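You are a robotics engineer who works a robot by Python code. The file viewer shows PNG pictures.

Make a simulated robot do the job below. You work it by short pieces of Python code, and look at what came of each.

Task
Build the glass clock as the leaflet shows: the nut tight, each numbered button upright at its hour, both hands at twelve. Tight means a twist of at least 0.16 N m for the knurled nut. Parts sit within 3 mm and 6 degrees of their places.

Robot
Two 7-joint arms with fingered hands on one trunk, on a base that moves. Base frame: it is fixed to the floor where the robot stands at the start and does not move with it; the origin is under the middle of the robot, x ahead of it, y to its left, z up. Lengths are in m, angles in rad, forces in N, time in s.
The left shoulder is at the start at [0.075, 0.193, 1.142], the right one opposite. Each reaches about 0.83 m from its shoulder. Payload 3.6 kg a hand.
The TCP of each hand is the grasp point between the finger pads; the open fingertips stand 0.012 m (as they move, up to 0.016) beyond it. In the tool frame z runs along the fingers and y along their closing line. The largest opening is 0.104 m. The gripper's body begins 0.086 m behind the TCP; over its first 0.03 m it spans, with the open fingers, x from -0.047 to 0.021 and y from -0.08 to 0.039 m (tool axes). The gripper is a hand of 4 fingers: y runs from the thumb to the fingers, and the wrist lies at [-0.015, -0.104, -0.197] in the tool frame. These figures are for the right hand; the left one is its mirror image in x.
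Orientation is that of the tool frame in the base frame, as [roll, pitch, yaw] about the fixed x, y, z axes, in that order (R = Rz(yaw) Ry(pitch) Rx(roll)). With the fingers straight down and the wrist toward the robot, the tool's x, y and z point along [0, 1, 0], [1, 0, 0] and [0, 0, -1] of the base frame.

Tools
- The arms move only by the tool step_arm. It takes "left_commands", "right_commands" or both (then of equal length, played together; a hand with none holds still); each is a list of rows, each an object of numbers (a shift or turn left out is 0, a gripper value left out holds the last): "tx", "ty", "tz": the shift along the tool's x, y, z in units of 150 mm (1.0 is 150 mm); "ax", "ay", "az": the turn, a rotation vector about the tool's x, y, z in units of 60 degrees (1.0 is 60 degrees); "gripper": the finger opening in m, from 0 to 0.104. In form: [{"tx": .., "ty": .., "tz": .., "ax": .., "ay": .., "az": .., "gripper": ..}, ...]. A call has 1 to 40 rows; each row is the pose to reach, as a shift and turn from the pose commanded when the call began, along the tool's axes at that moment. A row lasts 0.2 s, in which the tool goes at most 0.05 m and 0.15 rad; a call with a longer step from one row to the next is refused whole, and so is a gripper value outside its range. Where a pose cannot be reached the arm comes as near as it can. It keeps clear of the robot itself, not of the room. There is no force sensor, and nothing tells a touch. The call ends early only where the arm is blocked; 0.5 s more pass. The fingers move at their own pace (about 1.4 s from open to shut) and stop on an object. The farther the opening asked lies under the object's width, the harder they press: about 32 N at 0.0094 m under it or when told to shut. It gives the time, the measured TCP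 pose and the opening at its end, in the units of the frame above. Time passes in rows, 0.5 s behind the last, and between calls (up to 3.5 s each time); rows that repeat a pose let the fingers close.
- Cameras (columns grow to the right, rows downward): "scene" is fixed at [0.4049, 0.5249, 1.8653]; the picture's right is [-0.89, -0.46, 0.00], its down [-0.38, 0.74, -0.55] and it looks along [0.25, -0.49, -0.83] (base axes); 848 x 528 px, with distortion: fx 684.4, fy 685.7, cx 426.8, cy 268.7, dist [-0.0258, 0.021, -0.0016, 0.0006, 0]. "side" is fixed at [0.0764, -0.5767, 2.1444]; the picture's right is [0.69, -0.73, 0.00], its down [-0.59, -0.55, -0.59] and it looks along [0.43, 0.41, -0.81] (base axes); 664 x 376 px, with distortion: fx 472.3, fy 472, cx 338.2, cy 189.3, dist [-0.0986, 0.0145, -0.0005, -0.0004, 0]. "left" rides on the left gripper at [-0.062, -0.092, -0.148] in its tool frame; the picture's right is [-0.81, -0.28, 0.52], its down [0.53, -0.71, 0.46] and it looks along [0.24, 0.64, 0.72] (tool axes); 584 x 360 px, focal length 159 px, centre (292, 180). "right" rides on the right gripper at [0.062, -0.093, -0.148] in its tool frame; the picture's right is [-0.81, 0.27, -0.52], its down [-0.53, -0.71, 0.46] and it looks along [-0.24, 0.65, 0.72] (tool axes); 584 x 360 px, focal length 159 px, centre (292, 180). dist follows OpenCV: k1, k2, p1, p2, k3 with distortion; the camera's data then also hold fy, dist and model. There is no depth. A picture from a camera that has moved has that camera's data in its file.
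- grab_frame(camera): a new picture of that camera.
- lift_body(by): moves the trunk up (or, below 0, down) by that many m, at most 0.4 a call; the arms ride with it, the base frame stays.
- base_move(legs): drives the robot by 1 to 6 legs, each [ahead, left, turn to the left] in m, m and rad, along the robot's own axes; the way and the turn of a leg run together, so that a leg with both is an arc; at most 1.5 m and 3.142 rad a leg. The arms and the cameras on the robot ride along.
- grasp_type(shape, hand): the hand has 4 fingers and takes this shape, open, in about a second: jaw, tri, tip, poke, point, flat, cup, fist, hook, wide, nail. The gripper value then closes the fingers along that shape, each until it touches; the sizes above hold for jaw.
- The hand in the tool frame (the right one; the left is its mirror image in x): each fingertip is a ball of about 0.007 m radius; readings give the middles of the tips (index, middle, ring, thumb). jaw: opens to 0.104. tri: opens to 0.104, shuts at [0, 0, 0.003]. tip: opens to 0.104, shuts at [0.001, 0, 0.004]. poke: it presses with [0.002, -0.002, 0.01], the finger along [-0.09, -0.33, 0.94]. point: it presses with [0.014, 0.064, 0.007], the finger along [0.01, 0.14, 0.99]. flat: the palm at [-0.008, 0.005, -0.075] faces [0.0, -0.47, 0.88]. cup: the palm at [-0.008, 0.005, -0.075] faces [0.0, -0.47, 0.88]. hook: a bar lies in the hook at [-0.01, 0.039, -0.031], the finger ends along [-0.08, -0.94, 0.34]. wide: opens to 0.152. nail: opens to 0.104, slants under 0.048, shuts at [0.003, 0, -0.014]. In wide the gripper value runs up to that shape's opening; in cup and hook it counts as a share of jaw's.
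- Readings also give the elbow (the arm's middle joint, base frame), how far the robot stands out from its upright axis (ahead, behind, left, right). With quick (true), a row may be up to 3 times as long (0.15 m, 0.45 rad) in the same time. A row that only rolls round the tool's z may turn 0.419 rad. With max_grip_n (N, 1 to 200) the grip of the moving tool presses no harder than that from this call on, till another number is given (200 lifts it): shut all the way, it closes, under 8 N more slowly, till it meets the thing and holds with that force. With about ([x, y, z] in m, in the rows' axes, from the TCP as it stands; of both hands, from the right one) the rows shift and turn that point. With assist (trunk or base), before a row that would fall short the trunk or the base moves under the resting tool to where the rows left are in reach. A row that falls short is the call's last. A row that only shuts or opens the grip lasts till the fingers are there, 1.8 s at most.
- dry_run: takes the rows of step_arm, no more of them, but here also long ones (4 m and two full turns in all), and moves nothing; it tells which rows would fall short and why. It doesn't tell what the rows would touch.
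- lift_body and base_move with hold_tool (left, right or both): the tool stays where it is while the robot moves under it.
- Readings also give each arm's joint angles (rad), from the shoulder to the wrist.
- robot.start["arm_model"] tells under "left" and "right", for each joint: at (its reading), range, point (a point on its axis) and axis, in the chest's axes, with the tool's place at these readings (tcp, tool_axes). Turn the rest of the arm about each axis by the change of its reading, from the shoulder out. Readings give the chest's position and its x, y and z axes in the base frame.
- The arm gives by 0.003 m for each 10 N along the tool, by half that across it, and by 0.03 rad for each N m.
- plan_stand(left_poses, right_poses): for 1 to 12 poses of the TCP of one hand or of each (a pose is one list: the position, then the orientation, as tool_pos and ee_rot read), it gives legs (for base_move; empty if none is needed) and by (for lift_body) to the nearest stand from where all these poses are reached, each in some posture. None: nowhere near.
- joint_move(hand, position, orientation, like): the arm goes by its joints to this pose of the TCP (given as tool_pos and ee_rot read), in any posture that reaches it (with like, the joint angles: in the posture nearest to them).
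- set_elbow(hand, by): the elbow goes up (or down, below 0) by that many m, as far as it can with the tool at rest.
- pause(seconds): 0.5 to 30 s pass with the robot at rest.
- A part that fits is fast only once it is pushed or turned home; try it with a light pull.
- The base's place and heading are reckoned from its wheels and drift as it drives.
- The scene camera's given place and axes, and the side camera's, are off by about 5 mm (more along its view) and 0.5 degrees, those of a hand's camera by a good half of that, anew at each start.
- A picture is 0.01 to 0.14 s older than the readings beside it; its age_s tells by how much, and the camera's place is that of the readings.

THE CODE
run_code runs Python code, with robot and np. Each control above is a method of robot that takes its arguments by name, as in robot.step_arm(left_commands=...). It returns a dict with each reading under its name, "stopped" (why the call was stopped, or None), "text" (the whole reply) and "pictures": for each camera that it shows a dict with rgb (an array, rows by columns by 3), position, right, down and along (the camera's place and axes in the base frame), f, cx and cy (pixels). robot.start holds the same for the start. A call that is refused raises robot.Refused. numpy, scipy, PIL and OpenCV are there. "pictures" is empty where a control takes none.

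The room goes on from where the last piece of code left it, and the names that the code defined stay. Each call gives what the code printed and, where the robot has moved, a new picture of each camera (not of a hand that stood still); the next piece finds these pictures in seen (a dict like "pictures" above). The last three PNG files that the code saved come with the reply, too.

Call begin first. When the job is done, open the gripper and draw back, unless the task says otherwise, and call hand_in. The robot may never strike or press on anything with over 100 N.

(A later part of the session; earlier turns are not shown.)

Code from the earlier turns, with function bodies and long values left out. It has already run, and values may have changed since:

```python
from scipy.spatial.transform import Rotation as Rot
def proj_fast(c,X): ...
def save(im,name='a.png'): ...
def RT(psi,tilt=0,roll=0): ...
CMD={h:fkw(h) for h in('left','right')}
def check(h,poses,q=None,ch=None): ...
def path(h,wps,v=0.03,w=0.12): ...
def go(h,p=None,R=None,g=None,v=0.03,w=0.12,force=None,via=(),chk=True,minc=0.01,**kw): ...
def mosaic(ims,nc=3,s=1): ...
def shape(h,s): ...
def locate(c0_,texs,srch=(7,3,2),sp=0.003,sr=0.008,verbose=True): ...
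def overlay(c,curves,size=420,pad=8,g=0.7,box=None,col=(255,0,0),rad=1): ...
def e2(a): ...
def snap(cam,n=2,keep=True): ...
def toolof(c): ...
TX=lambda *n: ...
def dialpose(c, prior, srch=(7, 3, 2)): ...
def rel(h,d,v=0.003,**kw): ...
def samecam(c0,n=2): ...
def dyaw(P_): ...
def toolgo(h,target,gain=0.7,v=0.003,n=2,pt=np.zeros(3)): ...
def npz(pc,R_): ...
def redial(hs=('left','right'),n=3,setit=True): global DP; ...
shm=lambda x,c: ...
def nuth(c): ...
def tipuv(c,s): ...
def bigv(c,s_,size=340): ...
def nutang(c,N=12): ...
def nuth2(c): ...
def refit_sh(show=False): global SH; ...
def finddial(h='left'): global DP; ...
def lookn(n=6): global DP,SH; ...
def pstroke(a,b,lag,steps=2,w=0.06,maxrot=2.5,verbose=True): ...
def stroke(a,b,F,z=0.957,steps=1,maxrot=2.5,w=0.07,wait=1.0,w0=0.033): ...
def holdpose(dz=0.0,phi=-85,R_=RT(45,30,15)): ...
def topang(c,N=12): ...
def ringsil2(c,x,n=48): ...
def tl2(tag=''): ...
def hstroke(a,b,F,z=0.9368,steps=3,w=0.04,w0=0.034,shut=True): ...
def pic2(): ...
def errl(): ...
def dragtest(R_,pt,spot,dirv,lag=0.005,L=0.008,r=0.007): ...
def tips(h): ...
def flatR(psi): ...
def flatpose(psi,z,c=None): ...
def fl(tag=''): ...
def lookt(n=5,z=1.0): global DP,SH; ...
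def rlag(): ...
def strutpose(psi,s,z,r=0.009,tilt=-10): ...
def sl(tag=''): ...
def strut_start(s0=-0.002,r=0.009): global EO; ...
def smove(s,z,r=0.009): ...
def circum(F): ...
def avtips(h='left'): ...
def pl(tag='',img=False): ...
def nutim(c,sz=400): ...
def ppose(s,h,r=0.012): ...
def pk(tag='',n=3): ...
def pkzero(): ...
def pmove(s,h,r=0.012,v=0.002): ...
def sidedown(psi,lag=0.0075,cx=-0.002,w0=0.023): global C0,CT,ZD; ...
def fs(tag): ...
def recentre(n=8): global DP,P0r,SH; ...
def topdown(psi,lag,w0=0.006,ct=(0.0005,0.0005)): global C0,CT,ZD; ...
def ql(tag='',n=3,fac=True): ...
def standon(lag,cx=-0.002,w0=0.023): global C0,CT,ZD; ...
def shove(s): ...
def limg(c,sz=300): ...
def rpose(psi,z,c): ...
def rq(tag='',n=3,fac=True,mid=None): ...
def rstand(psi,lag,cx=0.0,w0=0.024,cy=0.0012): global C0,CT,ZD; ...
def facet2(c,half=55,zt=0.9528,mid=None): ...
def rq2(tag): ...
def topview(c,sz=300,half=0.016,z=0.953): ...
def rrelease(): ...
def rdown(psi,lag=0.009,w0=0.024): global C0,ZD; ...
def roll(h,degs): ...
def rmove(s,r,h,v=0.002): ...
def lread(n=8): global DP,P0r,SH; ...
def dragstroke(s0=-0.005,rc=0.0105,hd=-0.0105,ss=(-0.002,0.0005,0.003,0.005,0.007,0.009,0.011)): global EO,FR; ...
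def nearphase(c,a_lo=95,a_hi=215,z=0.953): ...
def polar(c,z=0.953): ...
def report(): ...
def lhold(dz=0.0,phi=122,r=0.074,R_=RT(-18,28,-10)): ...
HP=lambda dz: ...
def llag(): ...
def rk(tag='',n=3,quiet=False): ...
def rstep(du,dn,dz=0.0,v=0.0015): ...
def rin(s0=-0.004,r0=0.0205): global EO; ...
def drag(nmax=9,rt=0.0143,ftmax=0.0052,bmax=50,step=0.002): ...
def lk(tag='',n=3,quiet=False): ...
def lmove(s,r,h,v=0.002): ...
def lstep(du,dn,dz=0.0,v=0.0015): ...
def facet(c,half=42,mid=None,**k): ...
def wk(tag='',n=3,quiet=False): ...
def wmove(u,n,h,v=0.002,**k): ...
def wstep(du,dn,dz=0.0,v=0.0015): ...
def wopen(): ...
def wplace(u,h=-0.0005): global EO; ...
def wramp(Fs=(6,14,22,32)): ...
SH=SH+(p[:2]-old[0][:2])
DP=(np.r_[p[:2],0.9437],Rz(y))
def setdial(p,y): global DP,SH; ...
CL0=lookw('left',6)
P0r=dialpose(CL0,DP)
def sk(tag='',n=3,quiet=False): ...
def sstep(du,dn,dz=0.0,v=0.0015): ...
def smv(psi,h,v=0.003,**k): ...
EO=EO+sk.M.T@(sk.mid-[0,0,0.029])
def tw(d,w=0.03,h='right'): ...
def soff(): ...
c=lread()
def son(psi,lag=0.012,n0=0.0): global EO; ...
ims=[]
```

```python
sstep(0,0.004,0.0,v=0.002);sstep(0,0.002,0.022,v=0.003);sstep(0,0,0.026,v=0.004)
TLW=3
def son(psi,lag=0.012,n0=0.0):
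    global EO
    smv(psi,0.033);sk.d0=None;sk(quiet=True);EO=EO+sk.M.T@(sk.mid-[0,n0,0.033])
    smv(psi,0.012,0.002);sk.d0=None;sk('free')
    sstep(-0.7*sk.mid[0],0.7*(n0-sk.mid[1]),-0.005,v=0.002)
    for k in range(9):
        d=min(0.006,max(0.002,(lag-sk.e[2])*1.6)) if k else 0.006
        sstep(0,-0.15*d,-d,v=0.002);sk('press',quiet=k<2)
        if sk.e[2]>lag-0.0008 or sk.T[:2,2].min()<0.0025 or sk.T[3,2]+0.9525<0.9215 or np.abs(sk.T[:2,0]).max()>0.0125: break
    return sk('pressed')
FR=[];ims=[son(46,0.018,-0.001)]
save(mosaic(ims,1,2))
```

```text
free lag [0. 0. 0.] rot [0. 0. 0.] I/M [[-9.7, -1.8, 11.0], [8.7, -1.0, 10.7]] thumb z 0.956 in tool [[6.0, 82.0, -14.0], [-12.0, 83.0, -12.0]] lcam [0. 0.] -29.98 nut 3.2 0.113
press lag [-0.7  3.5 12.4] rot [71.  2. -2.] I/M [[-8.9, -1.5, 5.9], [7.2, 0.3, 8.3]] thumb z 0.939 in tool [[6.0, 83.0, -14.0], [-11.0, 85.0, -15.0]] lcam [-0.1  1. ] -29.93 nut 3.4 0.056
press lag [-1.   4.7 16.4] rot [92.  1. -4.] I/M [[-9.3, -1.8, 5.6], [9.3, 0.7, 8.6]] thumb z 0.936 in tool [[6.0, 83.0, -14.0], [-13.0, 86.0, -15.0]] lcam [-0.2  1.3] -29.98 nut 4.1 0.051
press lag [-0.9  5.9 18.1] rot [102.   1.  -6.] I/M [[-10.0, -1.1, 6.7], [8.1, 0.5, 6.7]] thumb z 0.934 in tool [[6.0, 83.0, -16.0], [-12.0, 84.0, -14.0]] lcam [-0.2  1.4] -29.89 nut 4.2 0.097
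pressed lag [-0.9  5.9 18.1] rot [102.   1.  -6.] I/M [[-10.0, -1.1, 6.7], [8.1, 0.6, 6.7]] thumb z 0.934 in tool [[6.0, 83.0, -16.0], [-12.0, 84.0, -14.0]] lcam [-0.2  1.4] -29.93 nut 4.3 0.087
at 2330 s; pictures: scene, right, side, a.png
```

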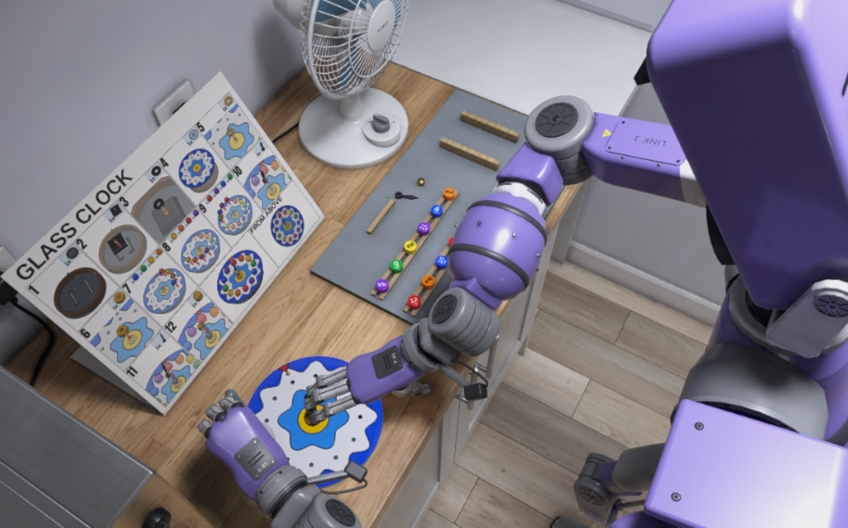

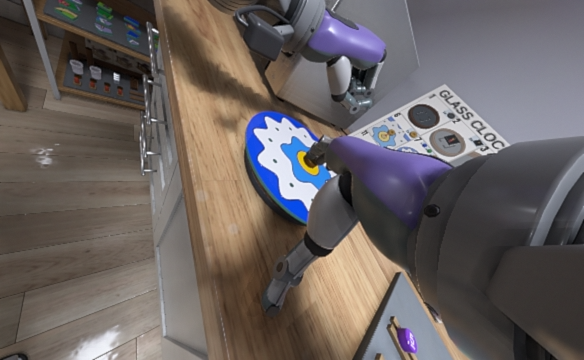

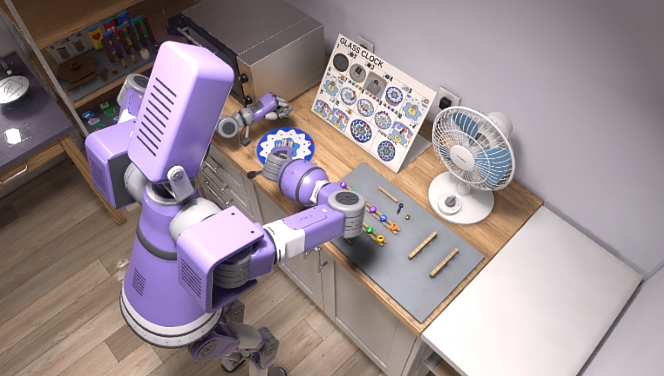

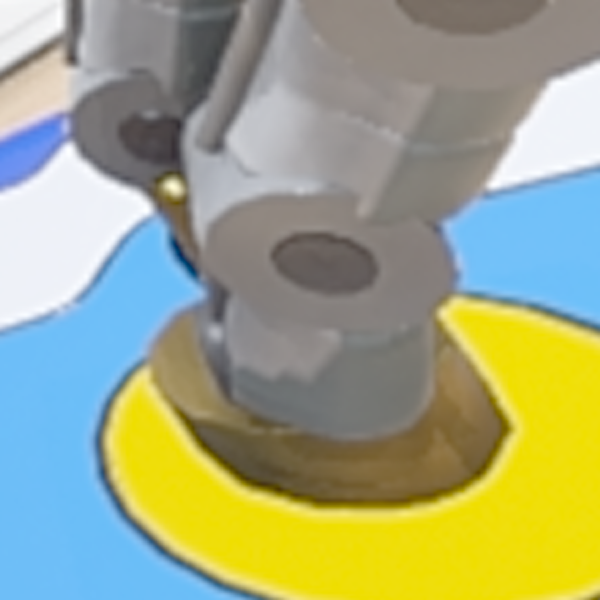

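```python
FR=[FR[-1]];ims=[]
for k in range(7):
    tw(-5);ims.append(sk('tw %d'%(5*k+5)))
    if sk.T[:2,2].min()<0.002 or sk.T[3,2]+0.9525<0.921 or np.linalg.norm(sk.dd)>0.005 or np.abs(sk.T[:2,0]).max()>0.013: break
nt=k+1
sstep(0,0.005,0.033,v=0.003);sstep(0,0,0.025,v=0.004);tw(5*nt-8,w=0.08);c2=lread()
save(mosaic(ims,4));save(mosaic([topview(c,500),topview(c2,500)],2),'b.png')
```

```text
tw 5 lag [-0.6  5.5 18.6] rot [102.   6.  -4.] I/M [[-9.3, -0.2, 4.7], [8.4, 1.9, 6.1]] thumb z 0.934 in tool [[6.0, 82.0, -14.0], [-11.0, 85.0, -13.0]] lcam [-0.1  1.4] -30.02 nut 3.9 0.093
tw 10 lag [-0.8  6.  18.4] rot [104.   8.  -0.] I/M [[-10.1, -0.2, 5.1], [7.6, 2.0, 6.4]] thumb z 0.934 in tool [[6.0, 82.0, -14.0], [-11.0, 85.0, -13.0]] lcam [0.  1.7] -30.13 nut 2.2 0.091
tw 15 lag [-0.9  6.6 18.5] rot [101.   9.   0.] I/M [[-10.1, -2.3, 5.6], [7.4, 1.0, 7.4]] thumb z 0.934 in tool [[6.0, 80.0, -14.0], [-11.0, 84.0, -14.0]] lcam [-0.5  1.5] -30.01 nut 4.4 0.083
tw 20 lag [-1.5  6.6 18. ] rot [106.   9.   2.] I/M [[-10.7, -0.4, 6.6], [6.5, 1.3, 7.2]] thumb z 0.934 in tool [[6.0, 83.0, -15.0], [-11.0, 85.0, -14.0]] lcam [-0.8  1. ] -30.06 nut 4.3 0.109
tw 25 lag [-1.5  7.3 18.3] rot [101.  14.  -0.] I/M [[-10.9, 0.8, 6.5], [5.0, 1.9, 8.3]] thumb z 0.934 in tool [[6.0, 83.0, -15.0], [-10.0, 84.0, -15.0]] lcam [-0.7  0.9] -30.08 nut 3.9 0.047
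tw 30 lag [-2.2  6.4 18.4] rot [101.  18.   5.] I/M [[-11.0, 1.0, 5.6], [5.8, 2.0, 8.0]] thumb z 0.934 in tool [[5.0, 83.0, -14.0], [-12.0, 85.0, -16.0]] lcam [-0.8  0.9] -30.19 nut 1.6 0.076
tw 35 lag [-1.5  5.4 19.5] rot [99. 19.  6.] I/M [[-11.4, -0.9, 6.6], [5.8, 0.7, 8.2]] thumb z 0.934 in tool [[6.0, 83.0, -15.0], [-12.0, 85.0, -16.0]] lcam [-0.8  1.2] -30.26 nut 1.0 0.078
moved [-0.4 -0.1] yaw -29.77 bottom rel 3.4 0.083 far edge 11.7 0.191 top 0.088 5.8
at 2344 s; pictures: scene, right, side, a.png, b.png
```

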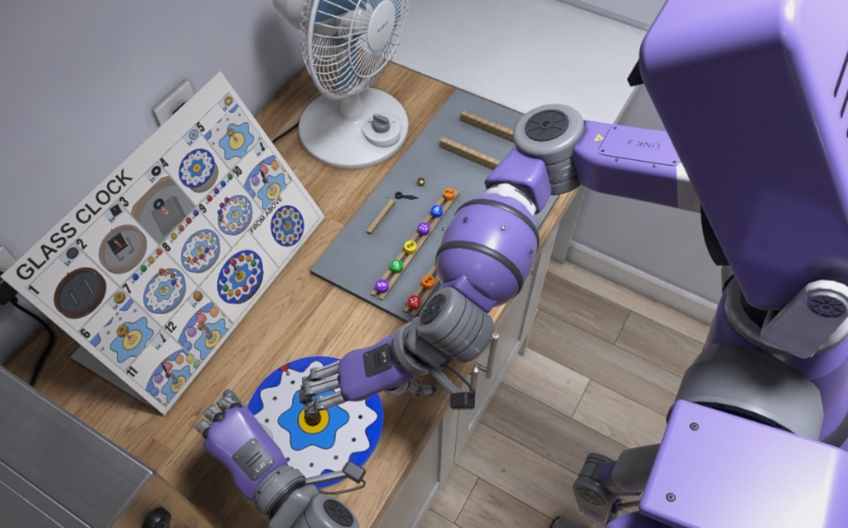

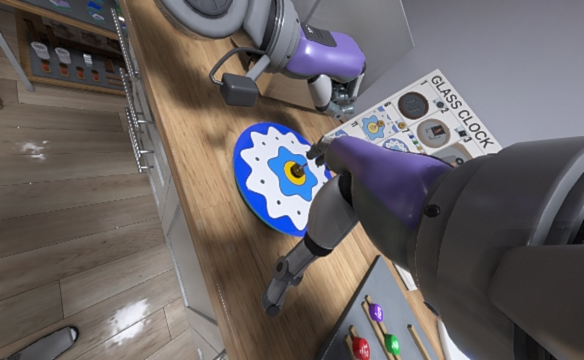

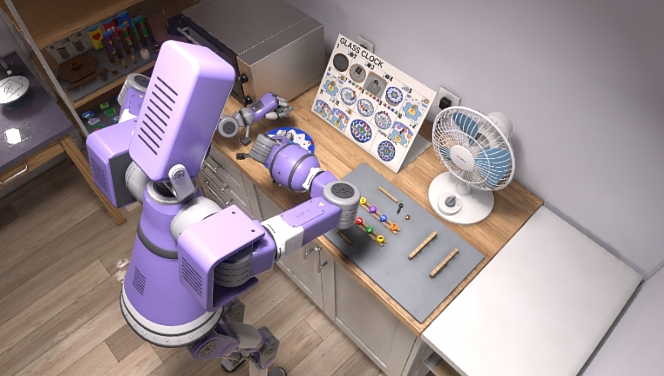

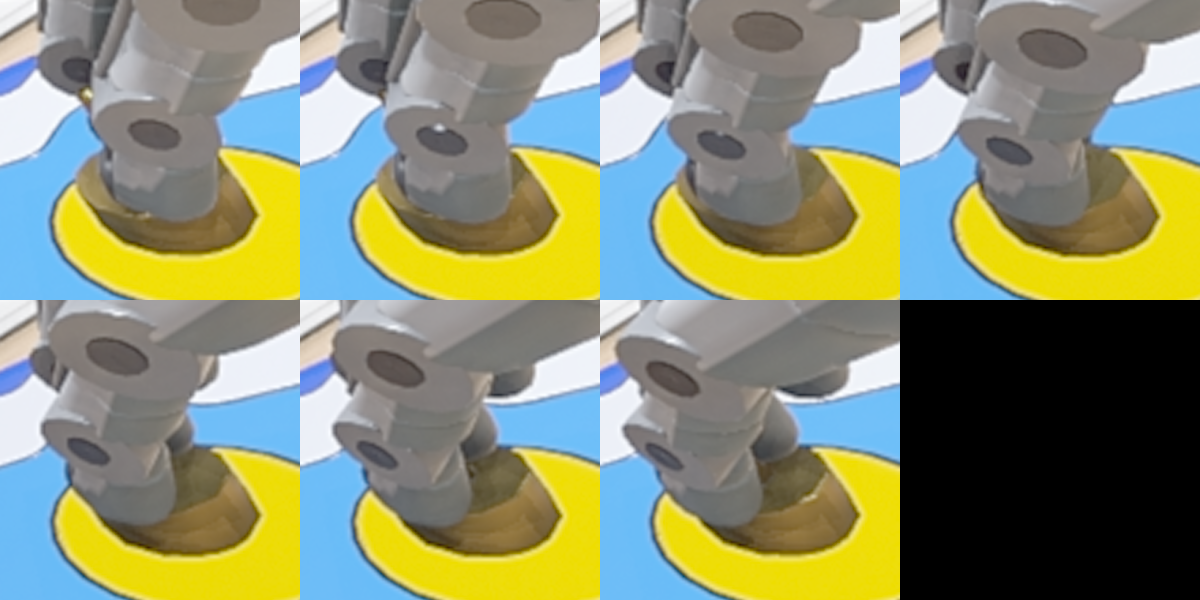

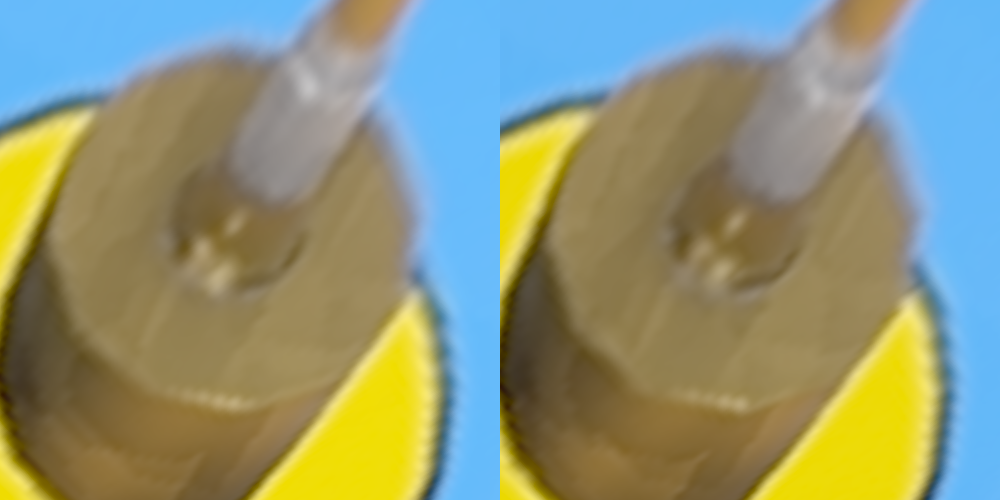

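```python
FR=[];smv(14,0.04);ims=[son(14,0.018,-0.001)]
for k in range(6):
    tw(5);ims.append(sk('ccw %d'%(5*k+5)))
    if sk.T[:2,2].min()<0.002 or sk.T[3,2]+0.9525<0.921 or np.linalg.norm(sk.dd)>0.005 or np.abs(sk.T[:2,0]).max()>0.013: break
sstep(0,0.005,0.033,v=0.003);sstep(0,0,0.025,v=0.004);smv(38,0.04,w=0.08);c3=lread()
save(mosaic(ims,4));save(mosaic([topview(c2,500),topview(c3,500)],2),'b.png')
```

```text
free lag [0. 0. 0.] rot [0. 0. 0.] I/M [[-10.8, -0.9, 13.2], [7.6, 0.7, 12.4]] thumb z 0.958 in tool [[7.0, 83.0, -16.0], [-11.0, 84.0, -13.0]] lcam [0. 0.] -30.05 nut 4.8 0.058
press lag [-0.9  1.2 11.2] rot [68.  3.  2.] I/M [[-9.9, -2.4, 5.9], [7.9, -1.0, 8.0]] thumb z 0.940 in tool [[7.0, 84.0, -15.0], [-11.0, 85.0, -15.0]] lcam [-0.4 -0. ] -29.99 nut 2.8 0.111
press lag [-1.6  2.6 15. ] rot [91.  6. -1.] I/M [[-8.6, -2.1, 6.4], [8.4, -0.7, 7.3]] thumb z 0.936 in tool [[5.0, 83.0, -16.0], [-12.0, 85.0, -15.0]] lcam [-0.5  0.5] -29.94 nut 3.8 0.117
press lag [-2.1  4.2 17.1] rot [112.   6.  -4.] I/M [[-8.6, -2.1, 6.0], [8.9, 0.5, 7.5]] thumb z 0.932 in tool [[5.0, 83.0, -16.0], [-12.0, 86.0, -15.0]] lcam [-0.6  0.8] -30.1 nut 3.3 0.127
press lag [-2.4  5.5 18.6] rot [118.   6.  -5.] I/M [[-9.5, -1.4, 5.2], [7.2, 0.1, 7.3]] thumb z 0.931 in tool [[6.0, 83.0, -15.0], [-11.0, 85.0, -15.0]] lcam [-0.6  1.4] -30.11 nut 3.8 0.15
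pressed lag [-2.4  5.6 18.5] rot [119.   6.  -5.] I/M [[-9.5, -1.3, 5.2], [7.2, 0.2, 7.3]] thumb z 0.931 in tool [[6.0, 83.0, -15.0], [-11.0, 85.0, -15.0]] lcam [-0.6  1.5] -30.11 nut 4.0 0.144
ccw 5 lag [-2.5  6.2 18.3] rot [121.   3. -12.] I/M [[-8.9, -1.8, 5.9], [8.3, -1.5, 6.9]] thumb z 0.932 in tool [[6.0, 83.0, -15.0], [-11.0, 83.0, -14.0]] lcam [-0.5  1.2] -30.12 nut 4.4 0.084
ccw 10 lag [-2.4  6.9 18.3] rot [124.   3. -12.] I/M [[-9.0, -3.3, 5.1], [8.2, -2.7, 7.8]] thumb z 0.932 in tool [[6.0, 82.0, -13.0], [-11.0, 83.0, -14.0]] lcam [-0.6  0.4] -29.95 nut 2.6 0.089
ccw 15 lag [-2.7  6.5 19.2] rot [120.  -1. -15.] I/M [[-8.9, -3.5, 5.7], [8.2, -2.9, 8.4]] thumb z 0.933 in tool [[6.0, 82.0, -13.0], [-11.0, 83.0, -14.0]] lcam [-0.6  1. ] -30.1 nut 2.9 0.089
ccw 20 lag [-2.2  6.5 19.5] rot [123.  -4. -10.] I/M [[-8.6, -2.7, 6.0], [8.8, -1.7, 7.0]] thumb z 0.933 in tool [[6.0, 82.0, -13.0], [-11.0, 83.0, -13.0]] lcam [-0.6  1.1] -29.9 nut 3.8 0.085
ccw 25 lag [-2.7  6.2 19.8] rot [120.  -8. -14.] I/M [[-8.3, -2.4, 5.6], [9.1, -1.5, 6.6]] thumb z 0.933 in tool [[6.0, 82.0, -13.0], [-11.0, 83.0, -13.0]] lcam [-0.5  0.9] -29.72 nut 3.7 0.088
ccw 30 lag [-2.  6. 20.] rot [120.  -7.  -9.] I/M [[-8.6, -4.0, 7.0], [9.7, -3.1, 7.4]] thumb z 0.934 in tool [[7.0, 82.0, -14.0], [-11.0, 83.0, -13.0]] lcam [-0.   1.2] -30.11 nut 5.0 0.128
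moved [ 0.9 -0.2] yaw -29.97 bottom rel 3.3 0.087 far edge 10.5 0.096 top 0.062 5.4
at 2370 s; pictures: scene, right, side, a.png, b.png
```

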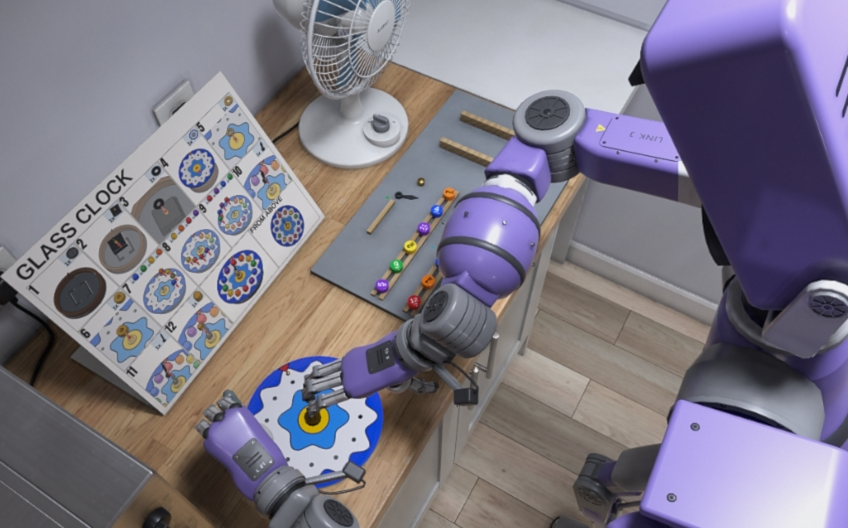

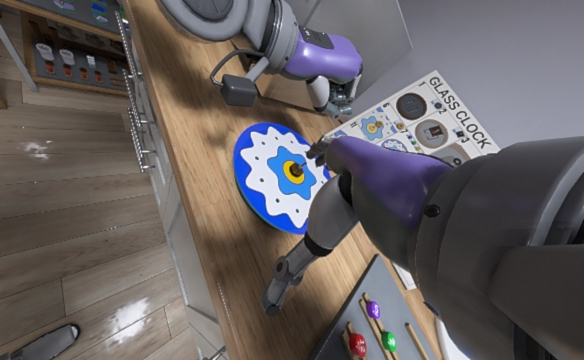

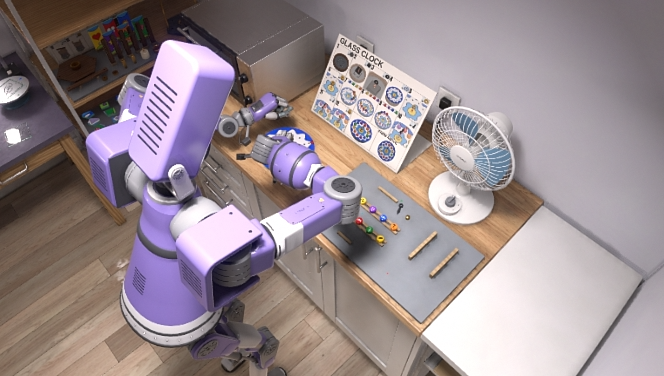

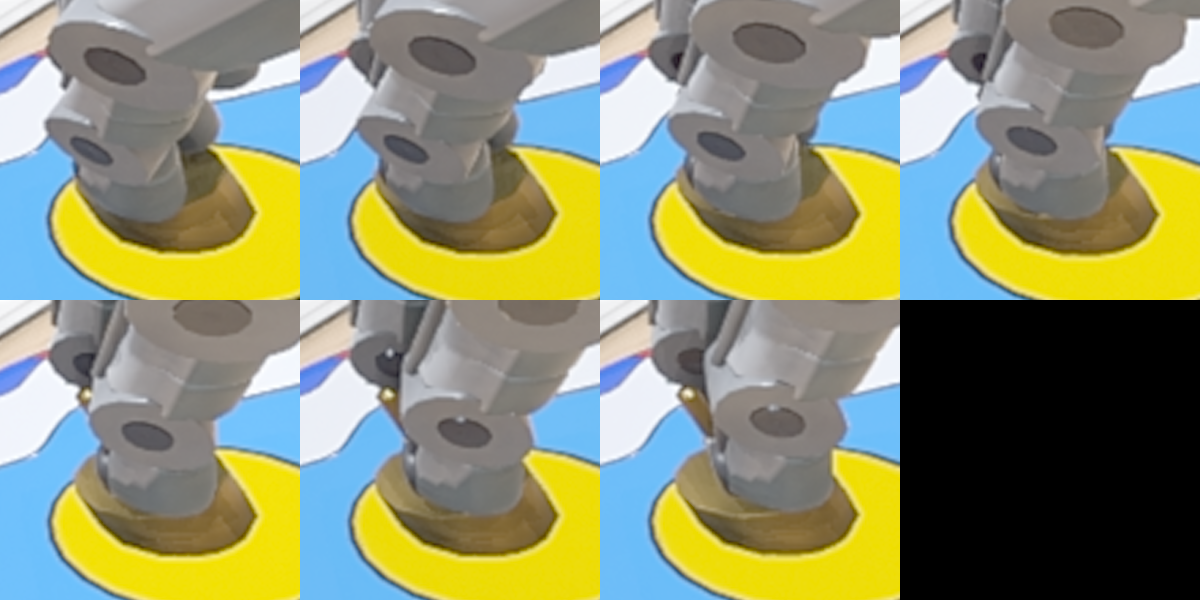

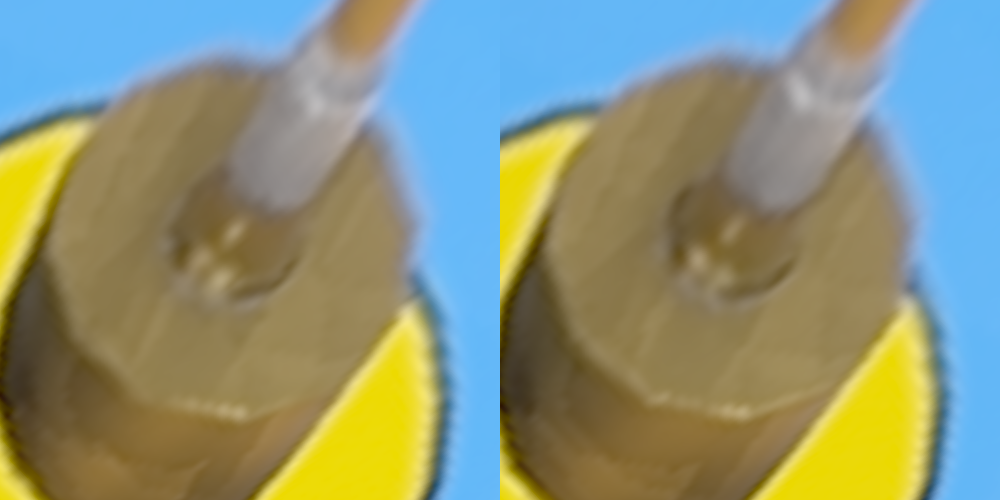

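```python
sstep(0,-0.01,0.035,v=0.008)
shape('right','flat');robot.pause(seconds=1.0);rel('right',[0,0,-0.001]);F_=avtips('right');print(F_*1e3)
PAIR=[1,2];MID=(np.array([-0.0108,0.1055,-0.0195])+np.array([-0.032,0.0968,-0.0234]))/2;TLW=12;RLW=5
def sk(tag='',n=3,quiet=False):
    c=locate(snap('right',n),TX('leaf','counter'),srch=(10,4,2),sp=0.004,sr=0.03,verbose=False);p,R=toolof(c);Pl=dialpose(c,DP);sk.c=c
    cr=samecam(CL0,5);Pr=dialpose(cr,DP);pc,Rc_=CMD['right'];ps=np.arctan2(Rc_[1,1],Rc_[0,1]);M_=np.array([e2(ps-np.pi/2),e2(ps),[0,0,1]]);sk.M=M_
    if Pr is None: Pr=P0r
    if Pl is None: Pl=DP;print('(no dial in right picture)')
    if sk.d0 is None: sk.d0=Pr[0].copy();sk.e0=p-pc;sk.r0=Rot.from_matrix(R@Rc_.T).as_rotvec()
    dd=Pr[0]-sk.d0;dd[2]=0;e=M_@(p-pc-sk.e0);rv=M_@(Rot.from_matrix(R@Rc_.T).as_rotvec()-sk.r0);F_=avtips('right');o_=np.r_[SH,0.9525]+(Pl[0]-DP[0])
    A_=(p+F_@R.T-o_)@M_.T;T_=A_[PAIR+[k for k in range(4) if k not in PAIR]];sk.T=T_;sk.e=e;sk.rv=rv;sk.dd=dd;sk.cr=cr;sk.mid=T_[:2].mean(0)
    if not quiet:
        FR.append((tag,cr));ph=nearphase(cr)
        print(tag,'lag',(e*1e3).round(1),'rot',(rv*1e3).round(0),'pair',(T_[:2]*1e3).round(1).tolist(),'others h',(T_[2:,2]*1e3).round(0),'in tool',(F_[PAIR]*1e3).round(0).tolist(),'lcam',(M_@dd*1e3)[:2].round(1),round(dyaw(Pr),2),'nut',float(ph[1]),ph[0])
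    return overlay(cr,[],300,box=[*proj_fast(CL0,np.r_[SH,0.957][None])[0],110],g=0.5)
def smv(psi,h,v=0.003,**k): R_=RT(psi,TLW,RLW);go('right',np.r_[SH,0.9525+h]-R_@MID-EO,R_,v=v,chk=False,**k)
for ps in [62,55,45,25,15]:
    R_=RT(ps,TLW,RLW);print(ps,check('right',path('right',[(np.r_[SH,0.9525+0.05]-RT(42,TLW,RLW)@MID,RT(42,TLW,RLW)),(np.r_[SH,0.955]-R_@MID,R_)])))
print(((RT(0,TLW,RLW)@F_.T).T*1e3).round(1))
```

```text
[[ 12.2  95.8 -24.7]
 [-10.9 106.4 -19.3]
 [-33.5  97.1 -23.8]
 [ 40.7  57.  -47. ]]
62 {'err': np.float64(0.0), 'room': (-0.035, 'case/fing'), 'other': (0.044, 'fing/cam'), 'q': array([ 1.59,  0.39, -1.91,  1.73, -2.4 ,  0.39, -2.37]), 'margin': 0.46}
55 {'err': np.float64(0.0), 'room': (-0.035, 'case/fing'), 'other': (0.044, 'fing/cam'), 'q': array([ 1.48,  0.4 , -1.8 ,  1.8 , -2.6 ,  0.58, -2.19]), 'margin': 0.26}
45 {'err': np.float64(0.0), 'room': (-0.035, 'case/fing'), 'other': (0.044, 'fing/cam'), 'q': array([ 1.39,  0.35, -1.74,  1.85, -2.8 ,  0.83, -1.97]), 'margin': 0.07}
25 {'err': np.float64(0.0), 'room': (-0.035, 'case/fing'), 'other': (0.038, 'fing/cam'), 'q': array([ 1.61,  0.06, -2.02,  1.83, -2.86,  1.18, -1.29]), 'margin': 0.0}
15 {'err': np.float64(0.0), 'room': (-0.035, 'case/fing'), 'other': (0.027, 'palm/cam'), 'q': array([ 1.55, -0.05, -1.98,  1.75, -2.82,  1.36, -1.22]), 'margin': 0.04}
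[[ 88.4  10.   45. ]
 [100.3 -12.5  40. ]
 [ 90.7 -35.4  40.5]
 [ 45.3  36.4  61.1]]
at 2374 s; pictures: scene, right, side
```

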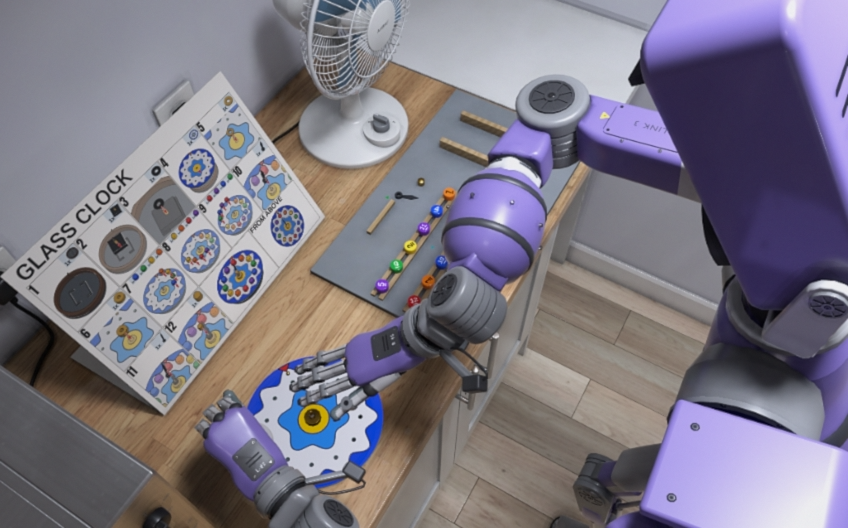

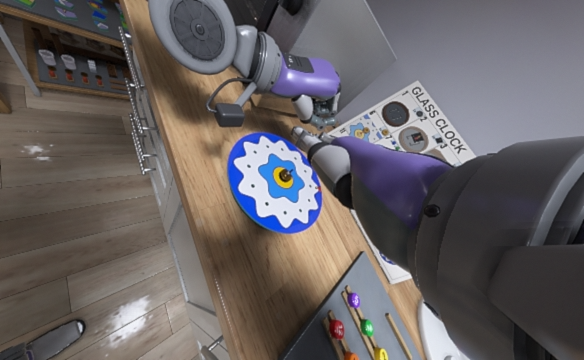

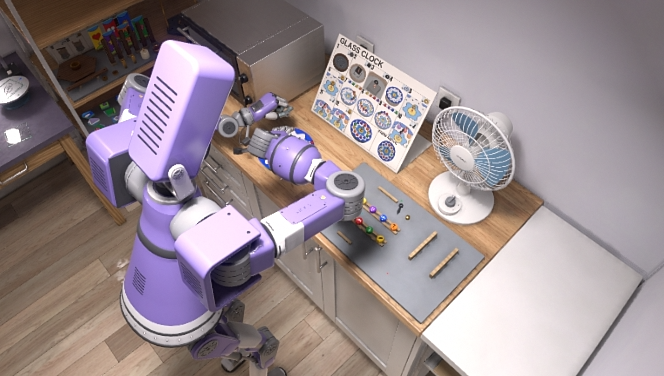

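```python
TLW=9;RLW=6;MID=np.array([-0.0217,0.1011,-0.0213]);EO=np.zeros(3);FR=[]
R_=RT(60,TLW,RLW);go('right',np.r_[SH,0.9525+0.05]-R_@MID,R_,v=0.012,w=0.08,chk=False)
sk.d0=None;sk('over');EO=EO+sk.M.T@(sk.mid-[0,0,0.05])
smv(60,0.032);sk.d0=None;sk('over');EO=EO+sk.M.T@(sk.mid-[0,0,0.032])
smv(60,0.020,0.002);sk.d0=None;ims=[sk('in')];EO=EO+0.7*sk.M.T@(sk.mid-[0,0,0.020])
smv(60,0.011,0.002);sk.d0=None;ims.append(sk('in'))
save(mosaic([overlay(sk.cr,[],500,box=[450,210,170],g=0.6),overlay(sk.c,[],500,box=[*proj_fast(sk.c,np.r_[SH,0.965][None])[0],70],g=0.6)],2))
```

```text
(no dial in right picture)
over lag [0. 0. 0.] rot [0. 0. 0.] pair [[-9.8, 5.8, 53.1], [13.0, -4.0, 54.0]] others h [59. 78.] in tool [[-11.0, 106.0, -19.0], [-34.0, 97.0, -24.0]] lcam [0. 0.] -29.88 nut 4.2 0.107
(no dial in right picture)
over lag [0. 0. 0.] rot [0. 0. 0.] pair [[-11.0, 3.7, 31.2], [11.9, -5.9, 31.9]] others h [37. 56.] in tool [[-11.0, 106.0, -19.0], [-34.0, 97.0, -24.0]] lcam [0. 0.] -29.97 nut 7.9 0.06
(no dial in right picture)
in lag [0. 0. 0.] rot [0. 0. 0.] pair [[-11.8, 5.6, 20.0], [11.1, -4.0, 20.7]] others h [26. 45.] in tool [[-11.0, 106.0, -19.0], [-34.0, 97.0, -24.0]] lcam [0. 0.] -29.89 nut 2.9 0.103
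(no dial in right picture)
in lag [0. 0. 0.] rot [0. 0. 0.] pair [[-12.8, 4.2, 10.3], [10.1, -5.4, 10.9]] others h [17. 36.] in tool [[-11.0, 106.0, -19.0], [-34.0, 97.0, -24.0]] lcam [0. 0.] -29.98 nut 29.1 0.112
at 2380 s; pictures: scene, right, side, a.png
```

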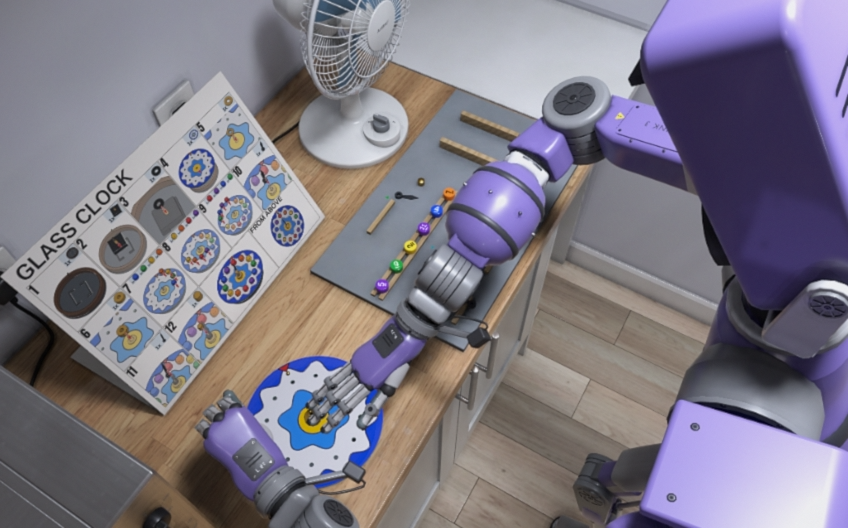

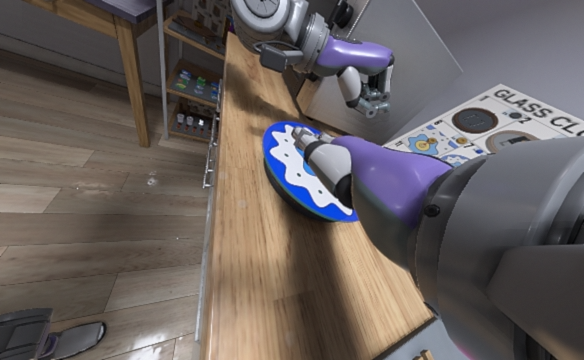

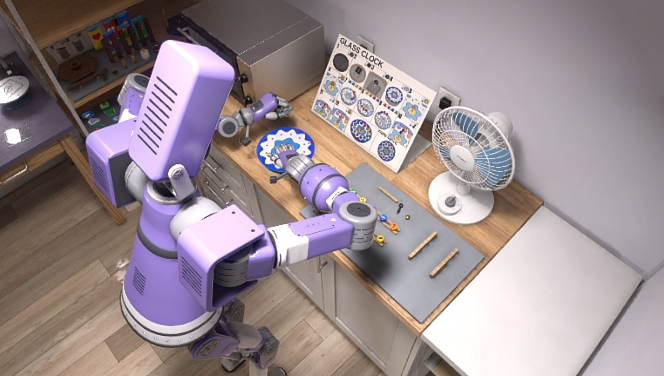

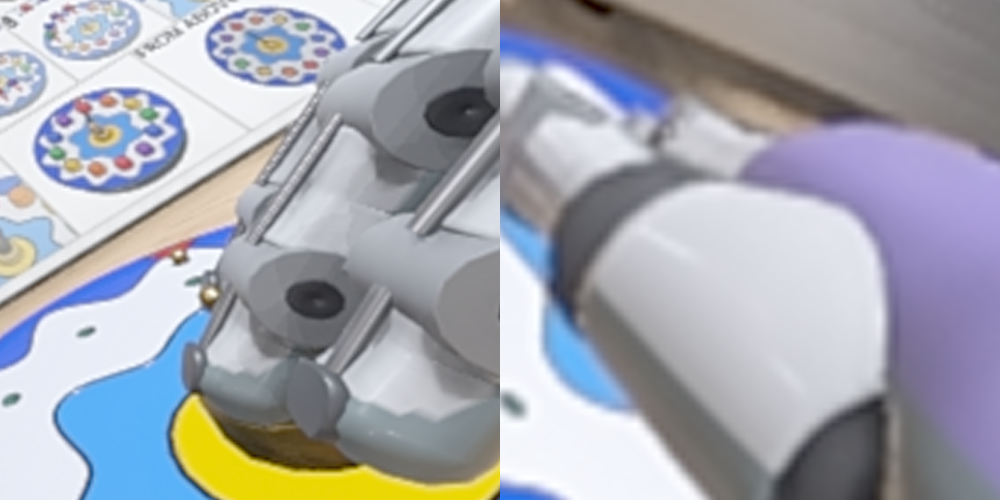

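```python
sstep(0.0012,0.0005,-0.003);ims=[sk('touch')]
for k in range(7):
    sstep(0,-0.0006,-0.005,v=0.002);ims.append(sk('press'))
    if sk.e[2]>0.0105 or sk.T[:2,2].min()<0.001 or np.hypot(*sk.T[:2,:2].T).max()>0.0165 or sk.T[2:,2].min()<0.001: break
save(mosaic(ims,4))
```

```text
(no dial in right picture)
touch lag [-0.   0.2 -0.3] rot [ 3. -1.  1.] pair [[-13.2, 5.1, 8.6], [11.2, -4.7, 7.9]] others h [13. 33.] in tool [[-9.0, 107.0, -20.0], [-34.0, 97.0, -24.0]] lcam [0.1 0.2] -30.01 nut 1.4 0.067
(no dial in right picture)
press lag [-0.1  0.1  2.3] rot [15. -3.  1.] pair [[-11.1, 4.5, 6.7], [10.6, -5.2, 6.9]] others h [12. 31.] in tool [[-12.0, 107.0, -20.0], [-33.0, 98.0, -24.0]] lcam [-0.1  0.1] -29.86 nut 0.8 0.168
(no dial in right picture)
press lag [0.3 0.4 2.7] rot [17. -5.  1.] pair [[-12.3, 5.2, 7.8], [11.2, -3.3, 6.5]] others h [ 8. 26.] in tool [[-10.0, 109.0, -25.0], [-33.0, 101.0, -27.0]] lcam [0.2 0.3] -30.04 nut 5.2 0.048
(no dial in right picture)
press lag [0.7 0.5 4.3] rot [33. -5. -1.] pair [[-11.4, 5.7, 7.6], [12.2, -7.5, 0.2]] others h [ 6. 23.] in tool [[-10.0, 111.0, -26.0], [-34.0, 97.0, -24.0]] lcam [-0.6  0.8] -30.15 nut 7.3 0.14
at 2385 s; pictures: scene, right, side, a.png
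```

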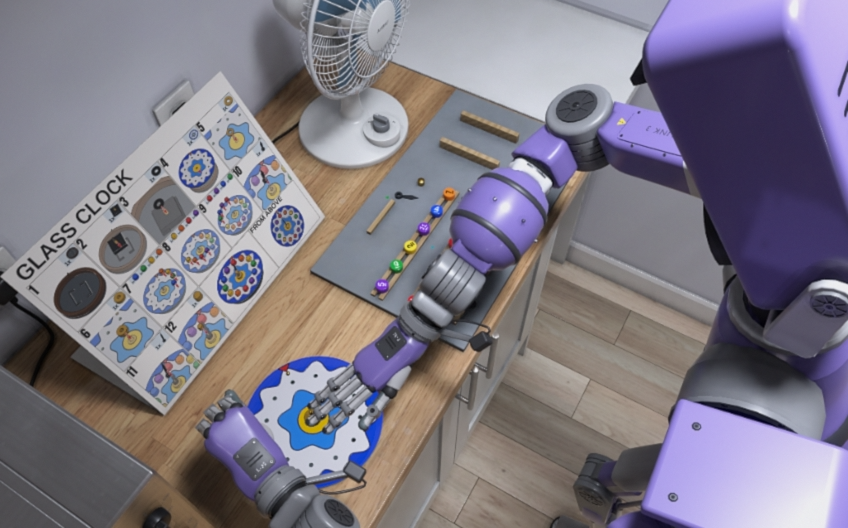

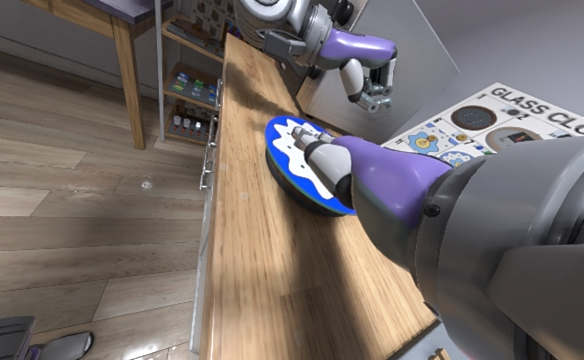

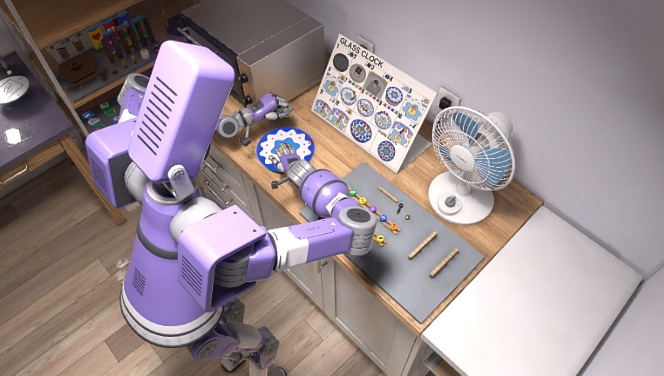

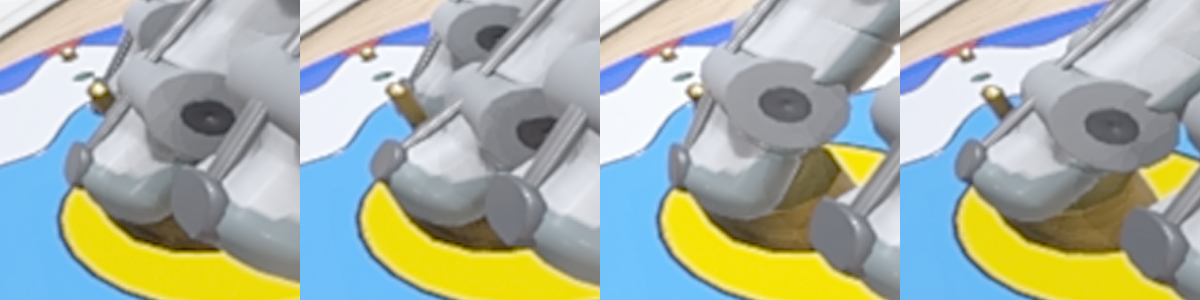

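```python
import inspect
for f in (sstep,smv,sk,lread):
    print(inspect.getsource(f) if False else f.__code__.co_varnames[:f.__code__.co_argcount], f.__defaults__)
sstep(0,0,0.02,v=0.003)
rel('right',[0,0,0.03],0.01)
print(lread())
print(DP[0],SH,CMD['right'][0])
```

```text
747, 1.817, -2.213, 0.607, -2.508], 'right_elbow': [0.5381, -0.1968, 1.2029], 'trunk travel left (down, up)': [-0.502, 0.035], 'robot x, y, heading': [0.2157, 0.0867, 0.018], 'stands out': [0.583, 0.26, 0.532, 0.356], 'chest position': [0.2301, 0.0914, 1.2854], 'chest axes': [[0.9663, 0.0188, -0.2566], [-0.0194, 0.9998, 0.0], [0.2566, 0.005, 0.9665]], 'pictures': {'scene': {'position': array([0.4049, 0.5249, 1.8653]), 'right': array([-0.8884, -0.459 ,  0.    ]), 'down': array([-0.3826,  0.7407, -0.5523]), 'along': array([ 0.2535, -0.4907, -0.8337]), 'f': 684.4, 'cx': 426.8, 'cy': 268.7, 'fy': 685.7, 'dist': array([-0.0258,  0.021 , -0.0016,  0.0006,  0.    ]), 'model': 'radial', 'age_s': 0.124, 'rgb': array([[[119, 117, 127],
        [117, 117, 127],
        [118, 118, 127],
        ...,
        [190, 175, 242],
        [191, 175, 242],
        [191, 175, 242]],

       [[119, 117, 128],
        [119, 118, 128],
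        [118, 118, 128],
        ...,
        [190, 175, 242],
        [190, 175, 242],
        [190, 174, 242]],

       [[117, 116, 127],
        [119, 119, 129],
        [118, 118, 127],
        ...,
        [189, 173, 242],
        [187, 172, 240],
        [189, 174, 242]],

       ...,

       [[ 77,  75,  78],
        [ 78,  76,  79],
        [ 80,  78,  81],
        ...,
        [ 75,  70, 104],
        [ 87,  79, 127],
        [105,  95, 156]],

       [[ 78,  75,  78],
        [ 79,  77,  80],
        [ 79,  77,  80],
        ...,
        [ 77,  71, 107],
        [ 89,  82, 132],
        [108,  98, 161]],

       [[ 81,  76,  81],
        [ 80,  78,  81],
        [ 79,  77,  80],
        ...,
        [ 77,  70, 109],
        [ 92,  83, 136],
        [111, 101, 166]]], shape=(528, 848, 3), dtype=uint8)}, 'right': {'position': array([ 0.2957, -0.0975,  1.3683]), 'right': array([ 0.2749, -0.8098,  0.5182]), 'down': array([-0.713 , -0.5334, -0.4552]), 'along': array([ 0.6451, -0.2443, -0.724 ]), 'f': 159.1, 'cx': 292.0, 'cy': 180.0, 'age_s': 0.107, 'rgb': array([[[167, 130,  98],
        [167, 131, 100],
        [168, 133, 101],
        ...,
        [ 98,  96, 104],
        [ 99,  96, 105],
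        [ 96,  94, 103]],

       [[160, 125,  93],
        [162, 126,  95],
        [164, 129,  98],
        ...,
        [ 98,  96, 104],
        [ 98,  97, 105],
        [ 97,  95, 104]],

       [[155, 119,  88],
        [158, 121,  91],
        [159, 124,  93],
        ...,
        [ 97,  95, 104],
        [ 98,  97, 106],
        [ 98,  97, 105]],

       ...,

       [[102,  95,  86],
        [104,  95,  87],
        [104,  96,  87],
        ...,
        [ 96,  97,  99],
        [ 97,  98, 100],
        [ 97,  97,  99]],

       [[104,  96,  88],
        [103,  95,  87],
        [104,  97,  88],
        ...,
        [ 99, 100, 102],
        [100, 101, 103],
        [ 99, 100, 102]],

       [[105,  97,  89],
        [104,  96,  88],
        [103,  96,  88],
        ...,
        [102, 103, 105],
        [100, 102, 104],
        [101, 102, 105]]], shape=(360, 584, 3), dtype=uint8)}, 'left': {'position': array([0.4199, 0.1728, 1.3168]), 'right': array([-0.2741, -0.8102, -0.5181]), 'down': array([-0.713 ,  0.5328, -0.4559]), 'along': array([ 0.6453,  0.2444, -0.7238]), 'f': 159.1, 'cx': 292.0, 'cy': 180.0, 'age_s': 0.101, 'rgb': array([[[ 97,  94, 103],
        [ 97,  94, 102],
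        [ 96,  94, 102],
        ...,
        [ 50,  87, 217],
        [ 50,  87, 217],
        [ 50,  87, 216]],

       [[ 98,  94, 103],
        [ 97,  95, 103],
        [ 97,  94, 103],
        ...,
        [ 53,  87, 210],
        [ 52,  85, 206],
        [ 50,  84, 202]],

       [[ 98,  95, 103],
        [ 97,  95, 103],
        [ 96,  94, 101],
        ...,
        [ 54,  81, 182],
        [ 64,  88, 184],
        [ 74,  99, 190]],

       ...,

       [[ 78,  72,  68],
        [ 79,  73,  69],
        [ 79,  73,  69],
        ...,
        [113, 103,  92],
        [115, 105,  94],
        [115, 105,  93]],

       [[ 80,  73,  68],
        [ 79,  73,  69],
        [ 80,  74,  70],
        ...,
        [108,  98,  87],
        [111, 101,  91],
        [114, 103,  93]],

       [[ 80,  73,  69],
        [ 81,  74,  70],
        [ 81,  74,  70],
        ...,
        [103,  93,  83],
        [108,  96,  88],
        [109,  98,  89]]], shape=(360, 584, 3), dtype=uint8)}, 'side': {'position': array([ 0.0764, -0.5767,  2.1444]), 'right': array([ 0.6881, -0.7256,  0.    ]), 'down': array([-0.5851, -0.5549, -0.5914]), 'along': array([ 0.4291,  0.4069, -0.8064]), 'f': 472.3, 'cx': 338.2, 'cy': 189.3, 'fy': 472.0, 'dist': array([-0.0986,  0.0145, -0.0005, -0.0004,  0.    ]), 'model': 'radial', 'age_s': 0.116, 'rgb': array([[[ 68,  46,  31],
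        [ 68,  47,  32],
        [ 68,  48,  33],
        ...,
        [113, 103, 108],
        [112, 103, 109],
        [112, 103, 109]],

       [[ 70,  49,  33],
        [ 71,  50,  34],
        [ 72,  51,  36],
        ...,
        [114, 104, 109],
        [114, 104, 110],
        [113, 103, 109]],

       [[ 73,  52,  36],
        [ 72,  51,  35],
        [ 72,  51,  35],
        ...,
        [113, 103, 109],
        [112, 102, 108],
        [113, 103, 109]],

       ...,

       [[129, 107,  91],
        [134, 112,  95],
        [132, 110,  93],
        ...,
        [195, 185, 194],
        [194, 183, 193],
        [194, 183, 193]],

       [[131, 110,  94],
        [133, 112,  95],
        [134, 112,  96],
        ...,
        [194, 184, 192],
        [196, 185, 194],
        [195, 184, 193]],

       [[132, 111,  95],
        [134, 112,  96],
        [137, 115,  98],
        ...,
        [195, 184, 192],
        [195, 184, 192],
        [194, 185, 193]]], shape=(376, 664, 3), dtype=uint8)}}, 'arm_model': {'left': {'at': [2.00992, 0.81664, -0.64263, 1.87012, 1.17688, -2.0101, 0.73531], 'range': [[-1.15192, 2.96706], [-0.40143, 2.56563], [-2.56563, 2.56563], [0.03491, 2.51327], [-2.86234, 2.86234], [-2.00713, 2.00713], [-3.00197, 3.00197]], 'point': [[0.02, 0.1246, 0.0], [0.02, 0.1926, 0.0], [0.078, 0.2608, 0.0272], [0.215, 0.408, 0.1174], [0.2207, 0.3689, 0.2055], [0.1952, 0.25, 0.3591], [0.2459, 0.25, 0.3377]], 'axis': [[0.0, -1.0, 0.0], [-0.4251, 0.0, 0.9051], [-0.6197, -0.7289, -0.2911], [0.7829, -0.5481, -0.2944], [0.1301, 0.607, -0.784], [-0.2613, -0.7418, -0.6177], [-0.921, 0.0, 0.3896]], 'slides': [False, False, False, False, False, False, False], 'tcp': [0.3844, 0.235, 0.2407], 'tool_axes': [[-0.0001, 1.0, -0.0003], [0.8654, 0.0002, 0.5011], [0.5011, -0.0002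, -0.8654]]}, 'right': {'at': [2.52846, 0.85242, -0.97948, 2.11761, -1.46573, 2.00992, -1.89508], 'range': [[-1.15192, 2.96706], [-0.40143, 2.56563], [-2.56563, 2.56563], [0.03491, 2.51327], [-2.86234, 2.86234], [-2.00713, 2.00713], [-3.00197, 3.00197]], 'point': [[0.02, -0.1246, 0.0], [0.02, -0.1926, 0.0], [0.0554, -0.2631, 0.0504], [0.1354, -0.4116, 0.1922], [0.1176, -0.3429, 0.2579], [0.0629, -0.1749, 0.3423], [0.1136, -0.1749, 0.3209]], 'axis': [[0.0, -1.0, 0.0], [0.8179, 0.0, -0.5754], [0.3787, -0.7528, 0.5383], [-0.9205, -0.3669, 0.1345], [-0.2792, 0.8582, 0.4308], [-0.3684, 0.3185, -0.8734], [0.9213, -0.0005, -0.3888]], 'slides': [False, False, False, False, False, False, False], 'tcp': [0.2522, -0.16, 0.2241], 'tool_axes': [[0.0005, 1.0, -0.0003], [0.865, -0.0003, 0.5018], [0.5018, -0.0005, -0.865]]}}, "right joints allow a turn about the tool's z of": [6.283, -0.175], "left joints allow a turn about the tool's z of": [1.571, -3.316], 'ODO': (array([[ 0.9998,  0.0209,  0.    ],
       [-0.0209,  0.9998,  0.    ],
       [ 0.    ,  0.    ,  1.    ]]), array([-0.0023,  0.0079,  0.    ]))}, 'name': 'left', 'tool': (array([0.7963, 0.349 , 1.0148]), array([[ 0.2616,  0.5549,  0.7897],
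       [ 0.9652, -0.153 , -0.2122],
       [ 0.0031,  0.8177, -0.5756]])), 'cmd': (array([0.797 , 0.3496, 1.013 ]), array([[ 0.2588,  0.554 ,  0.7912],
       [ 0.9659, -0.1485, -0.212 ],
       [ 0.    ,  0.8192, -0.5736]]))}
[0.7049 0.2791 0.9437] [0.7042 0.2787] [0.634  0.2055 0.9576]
at 2388 s; pictures: scene, right, side
```

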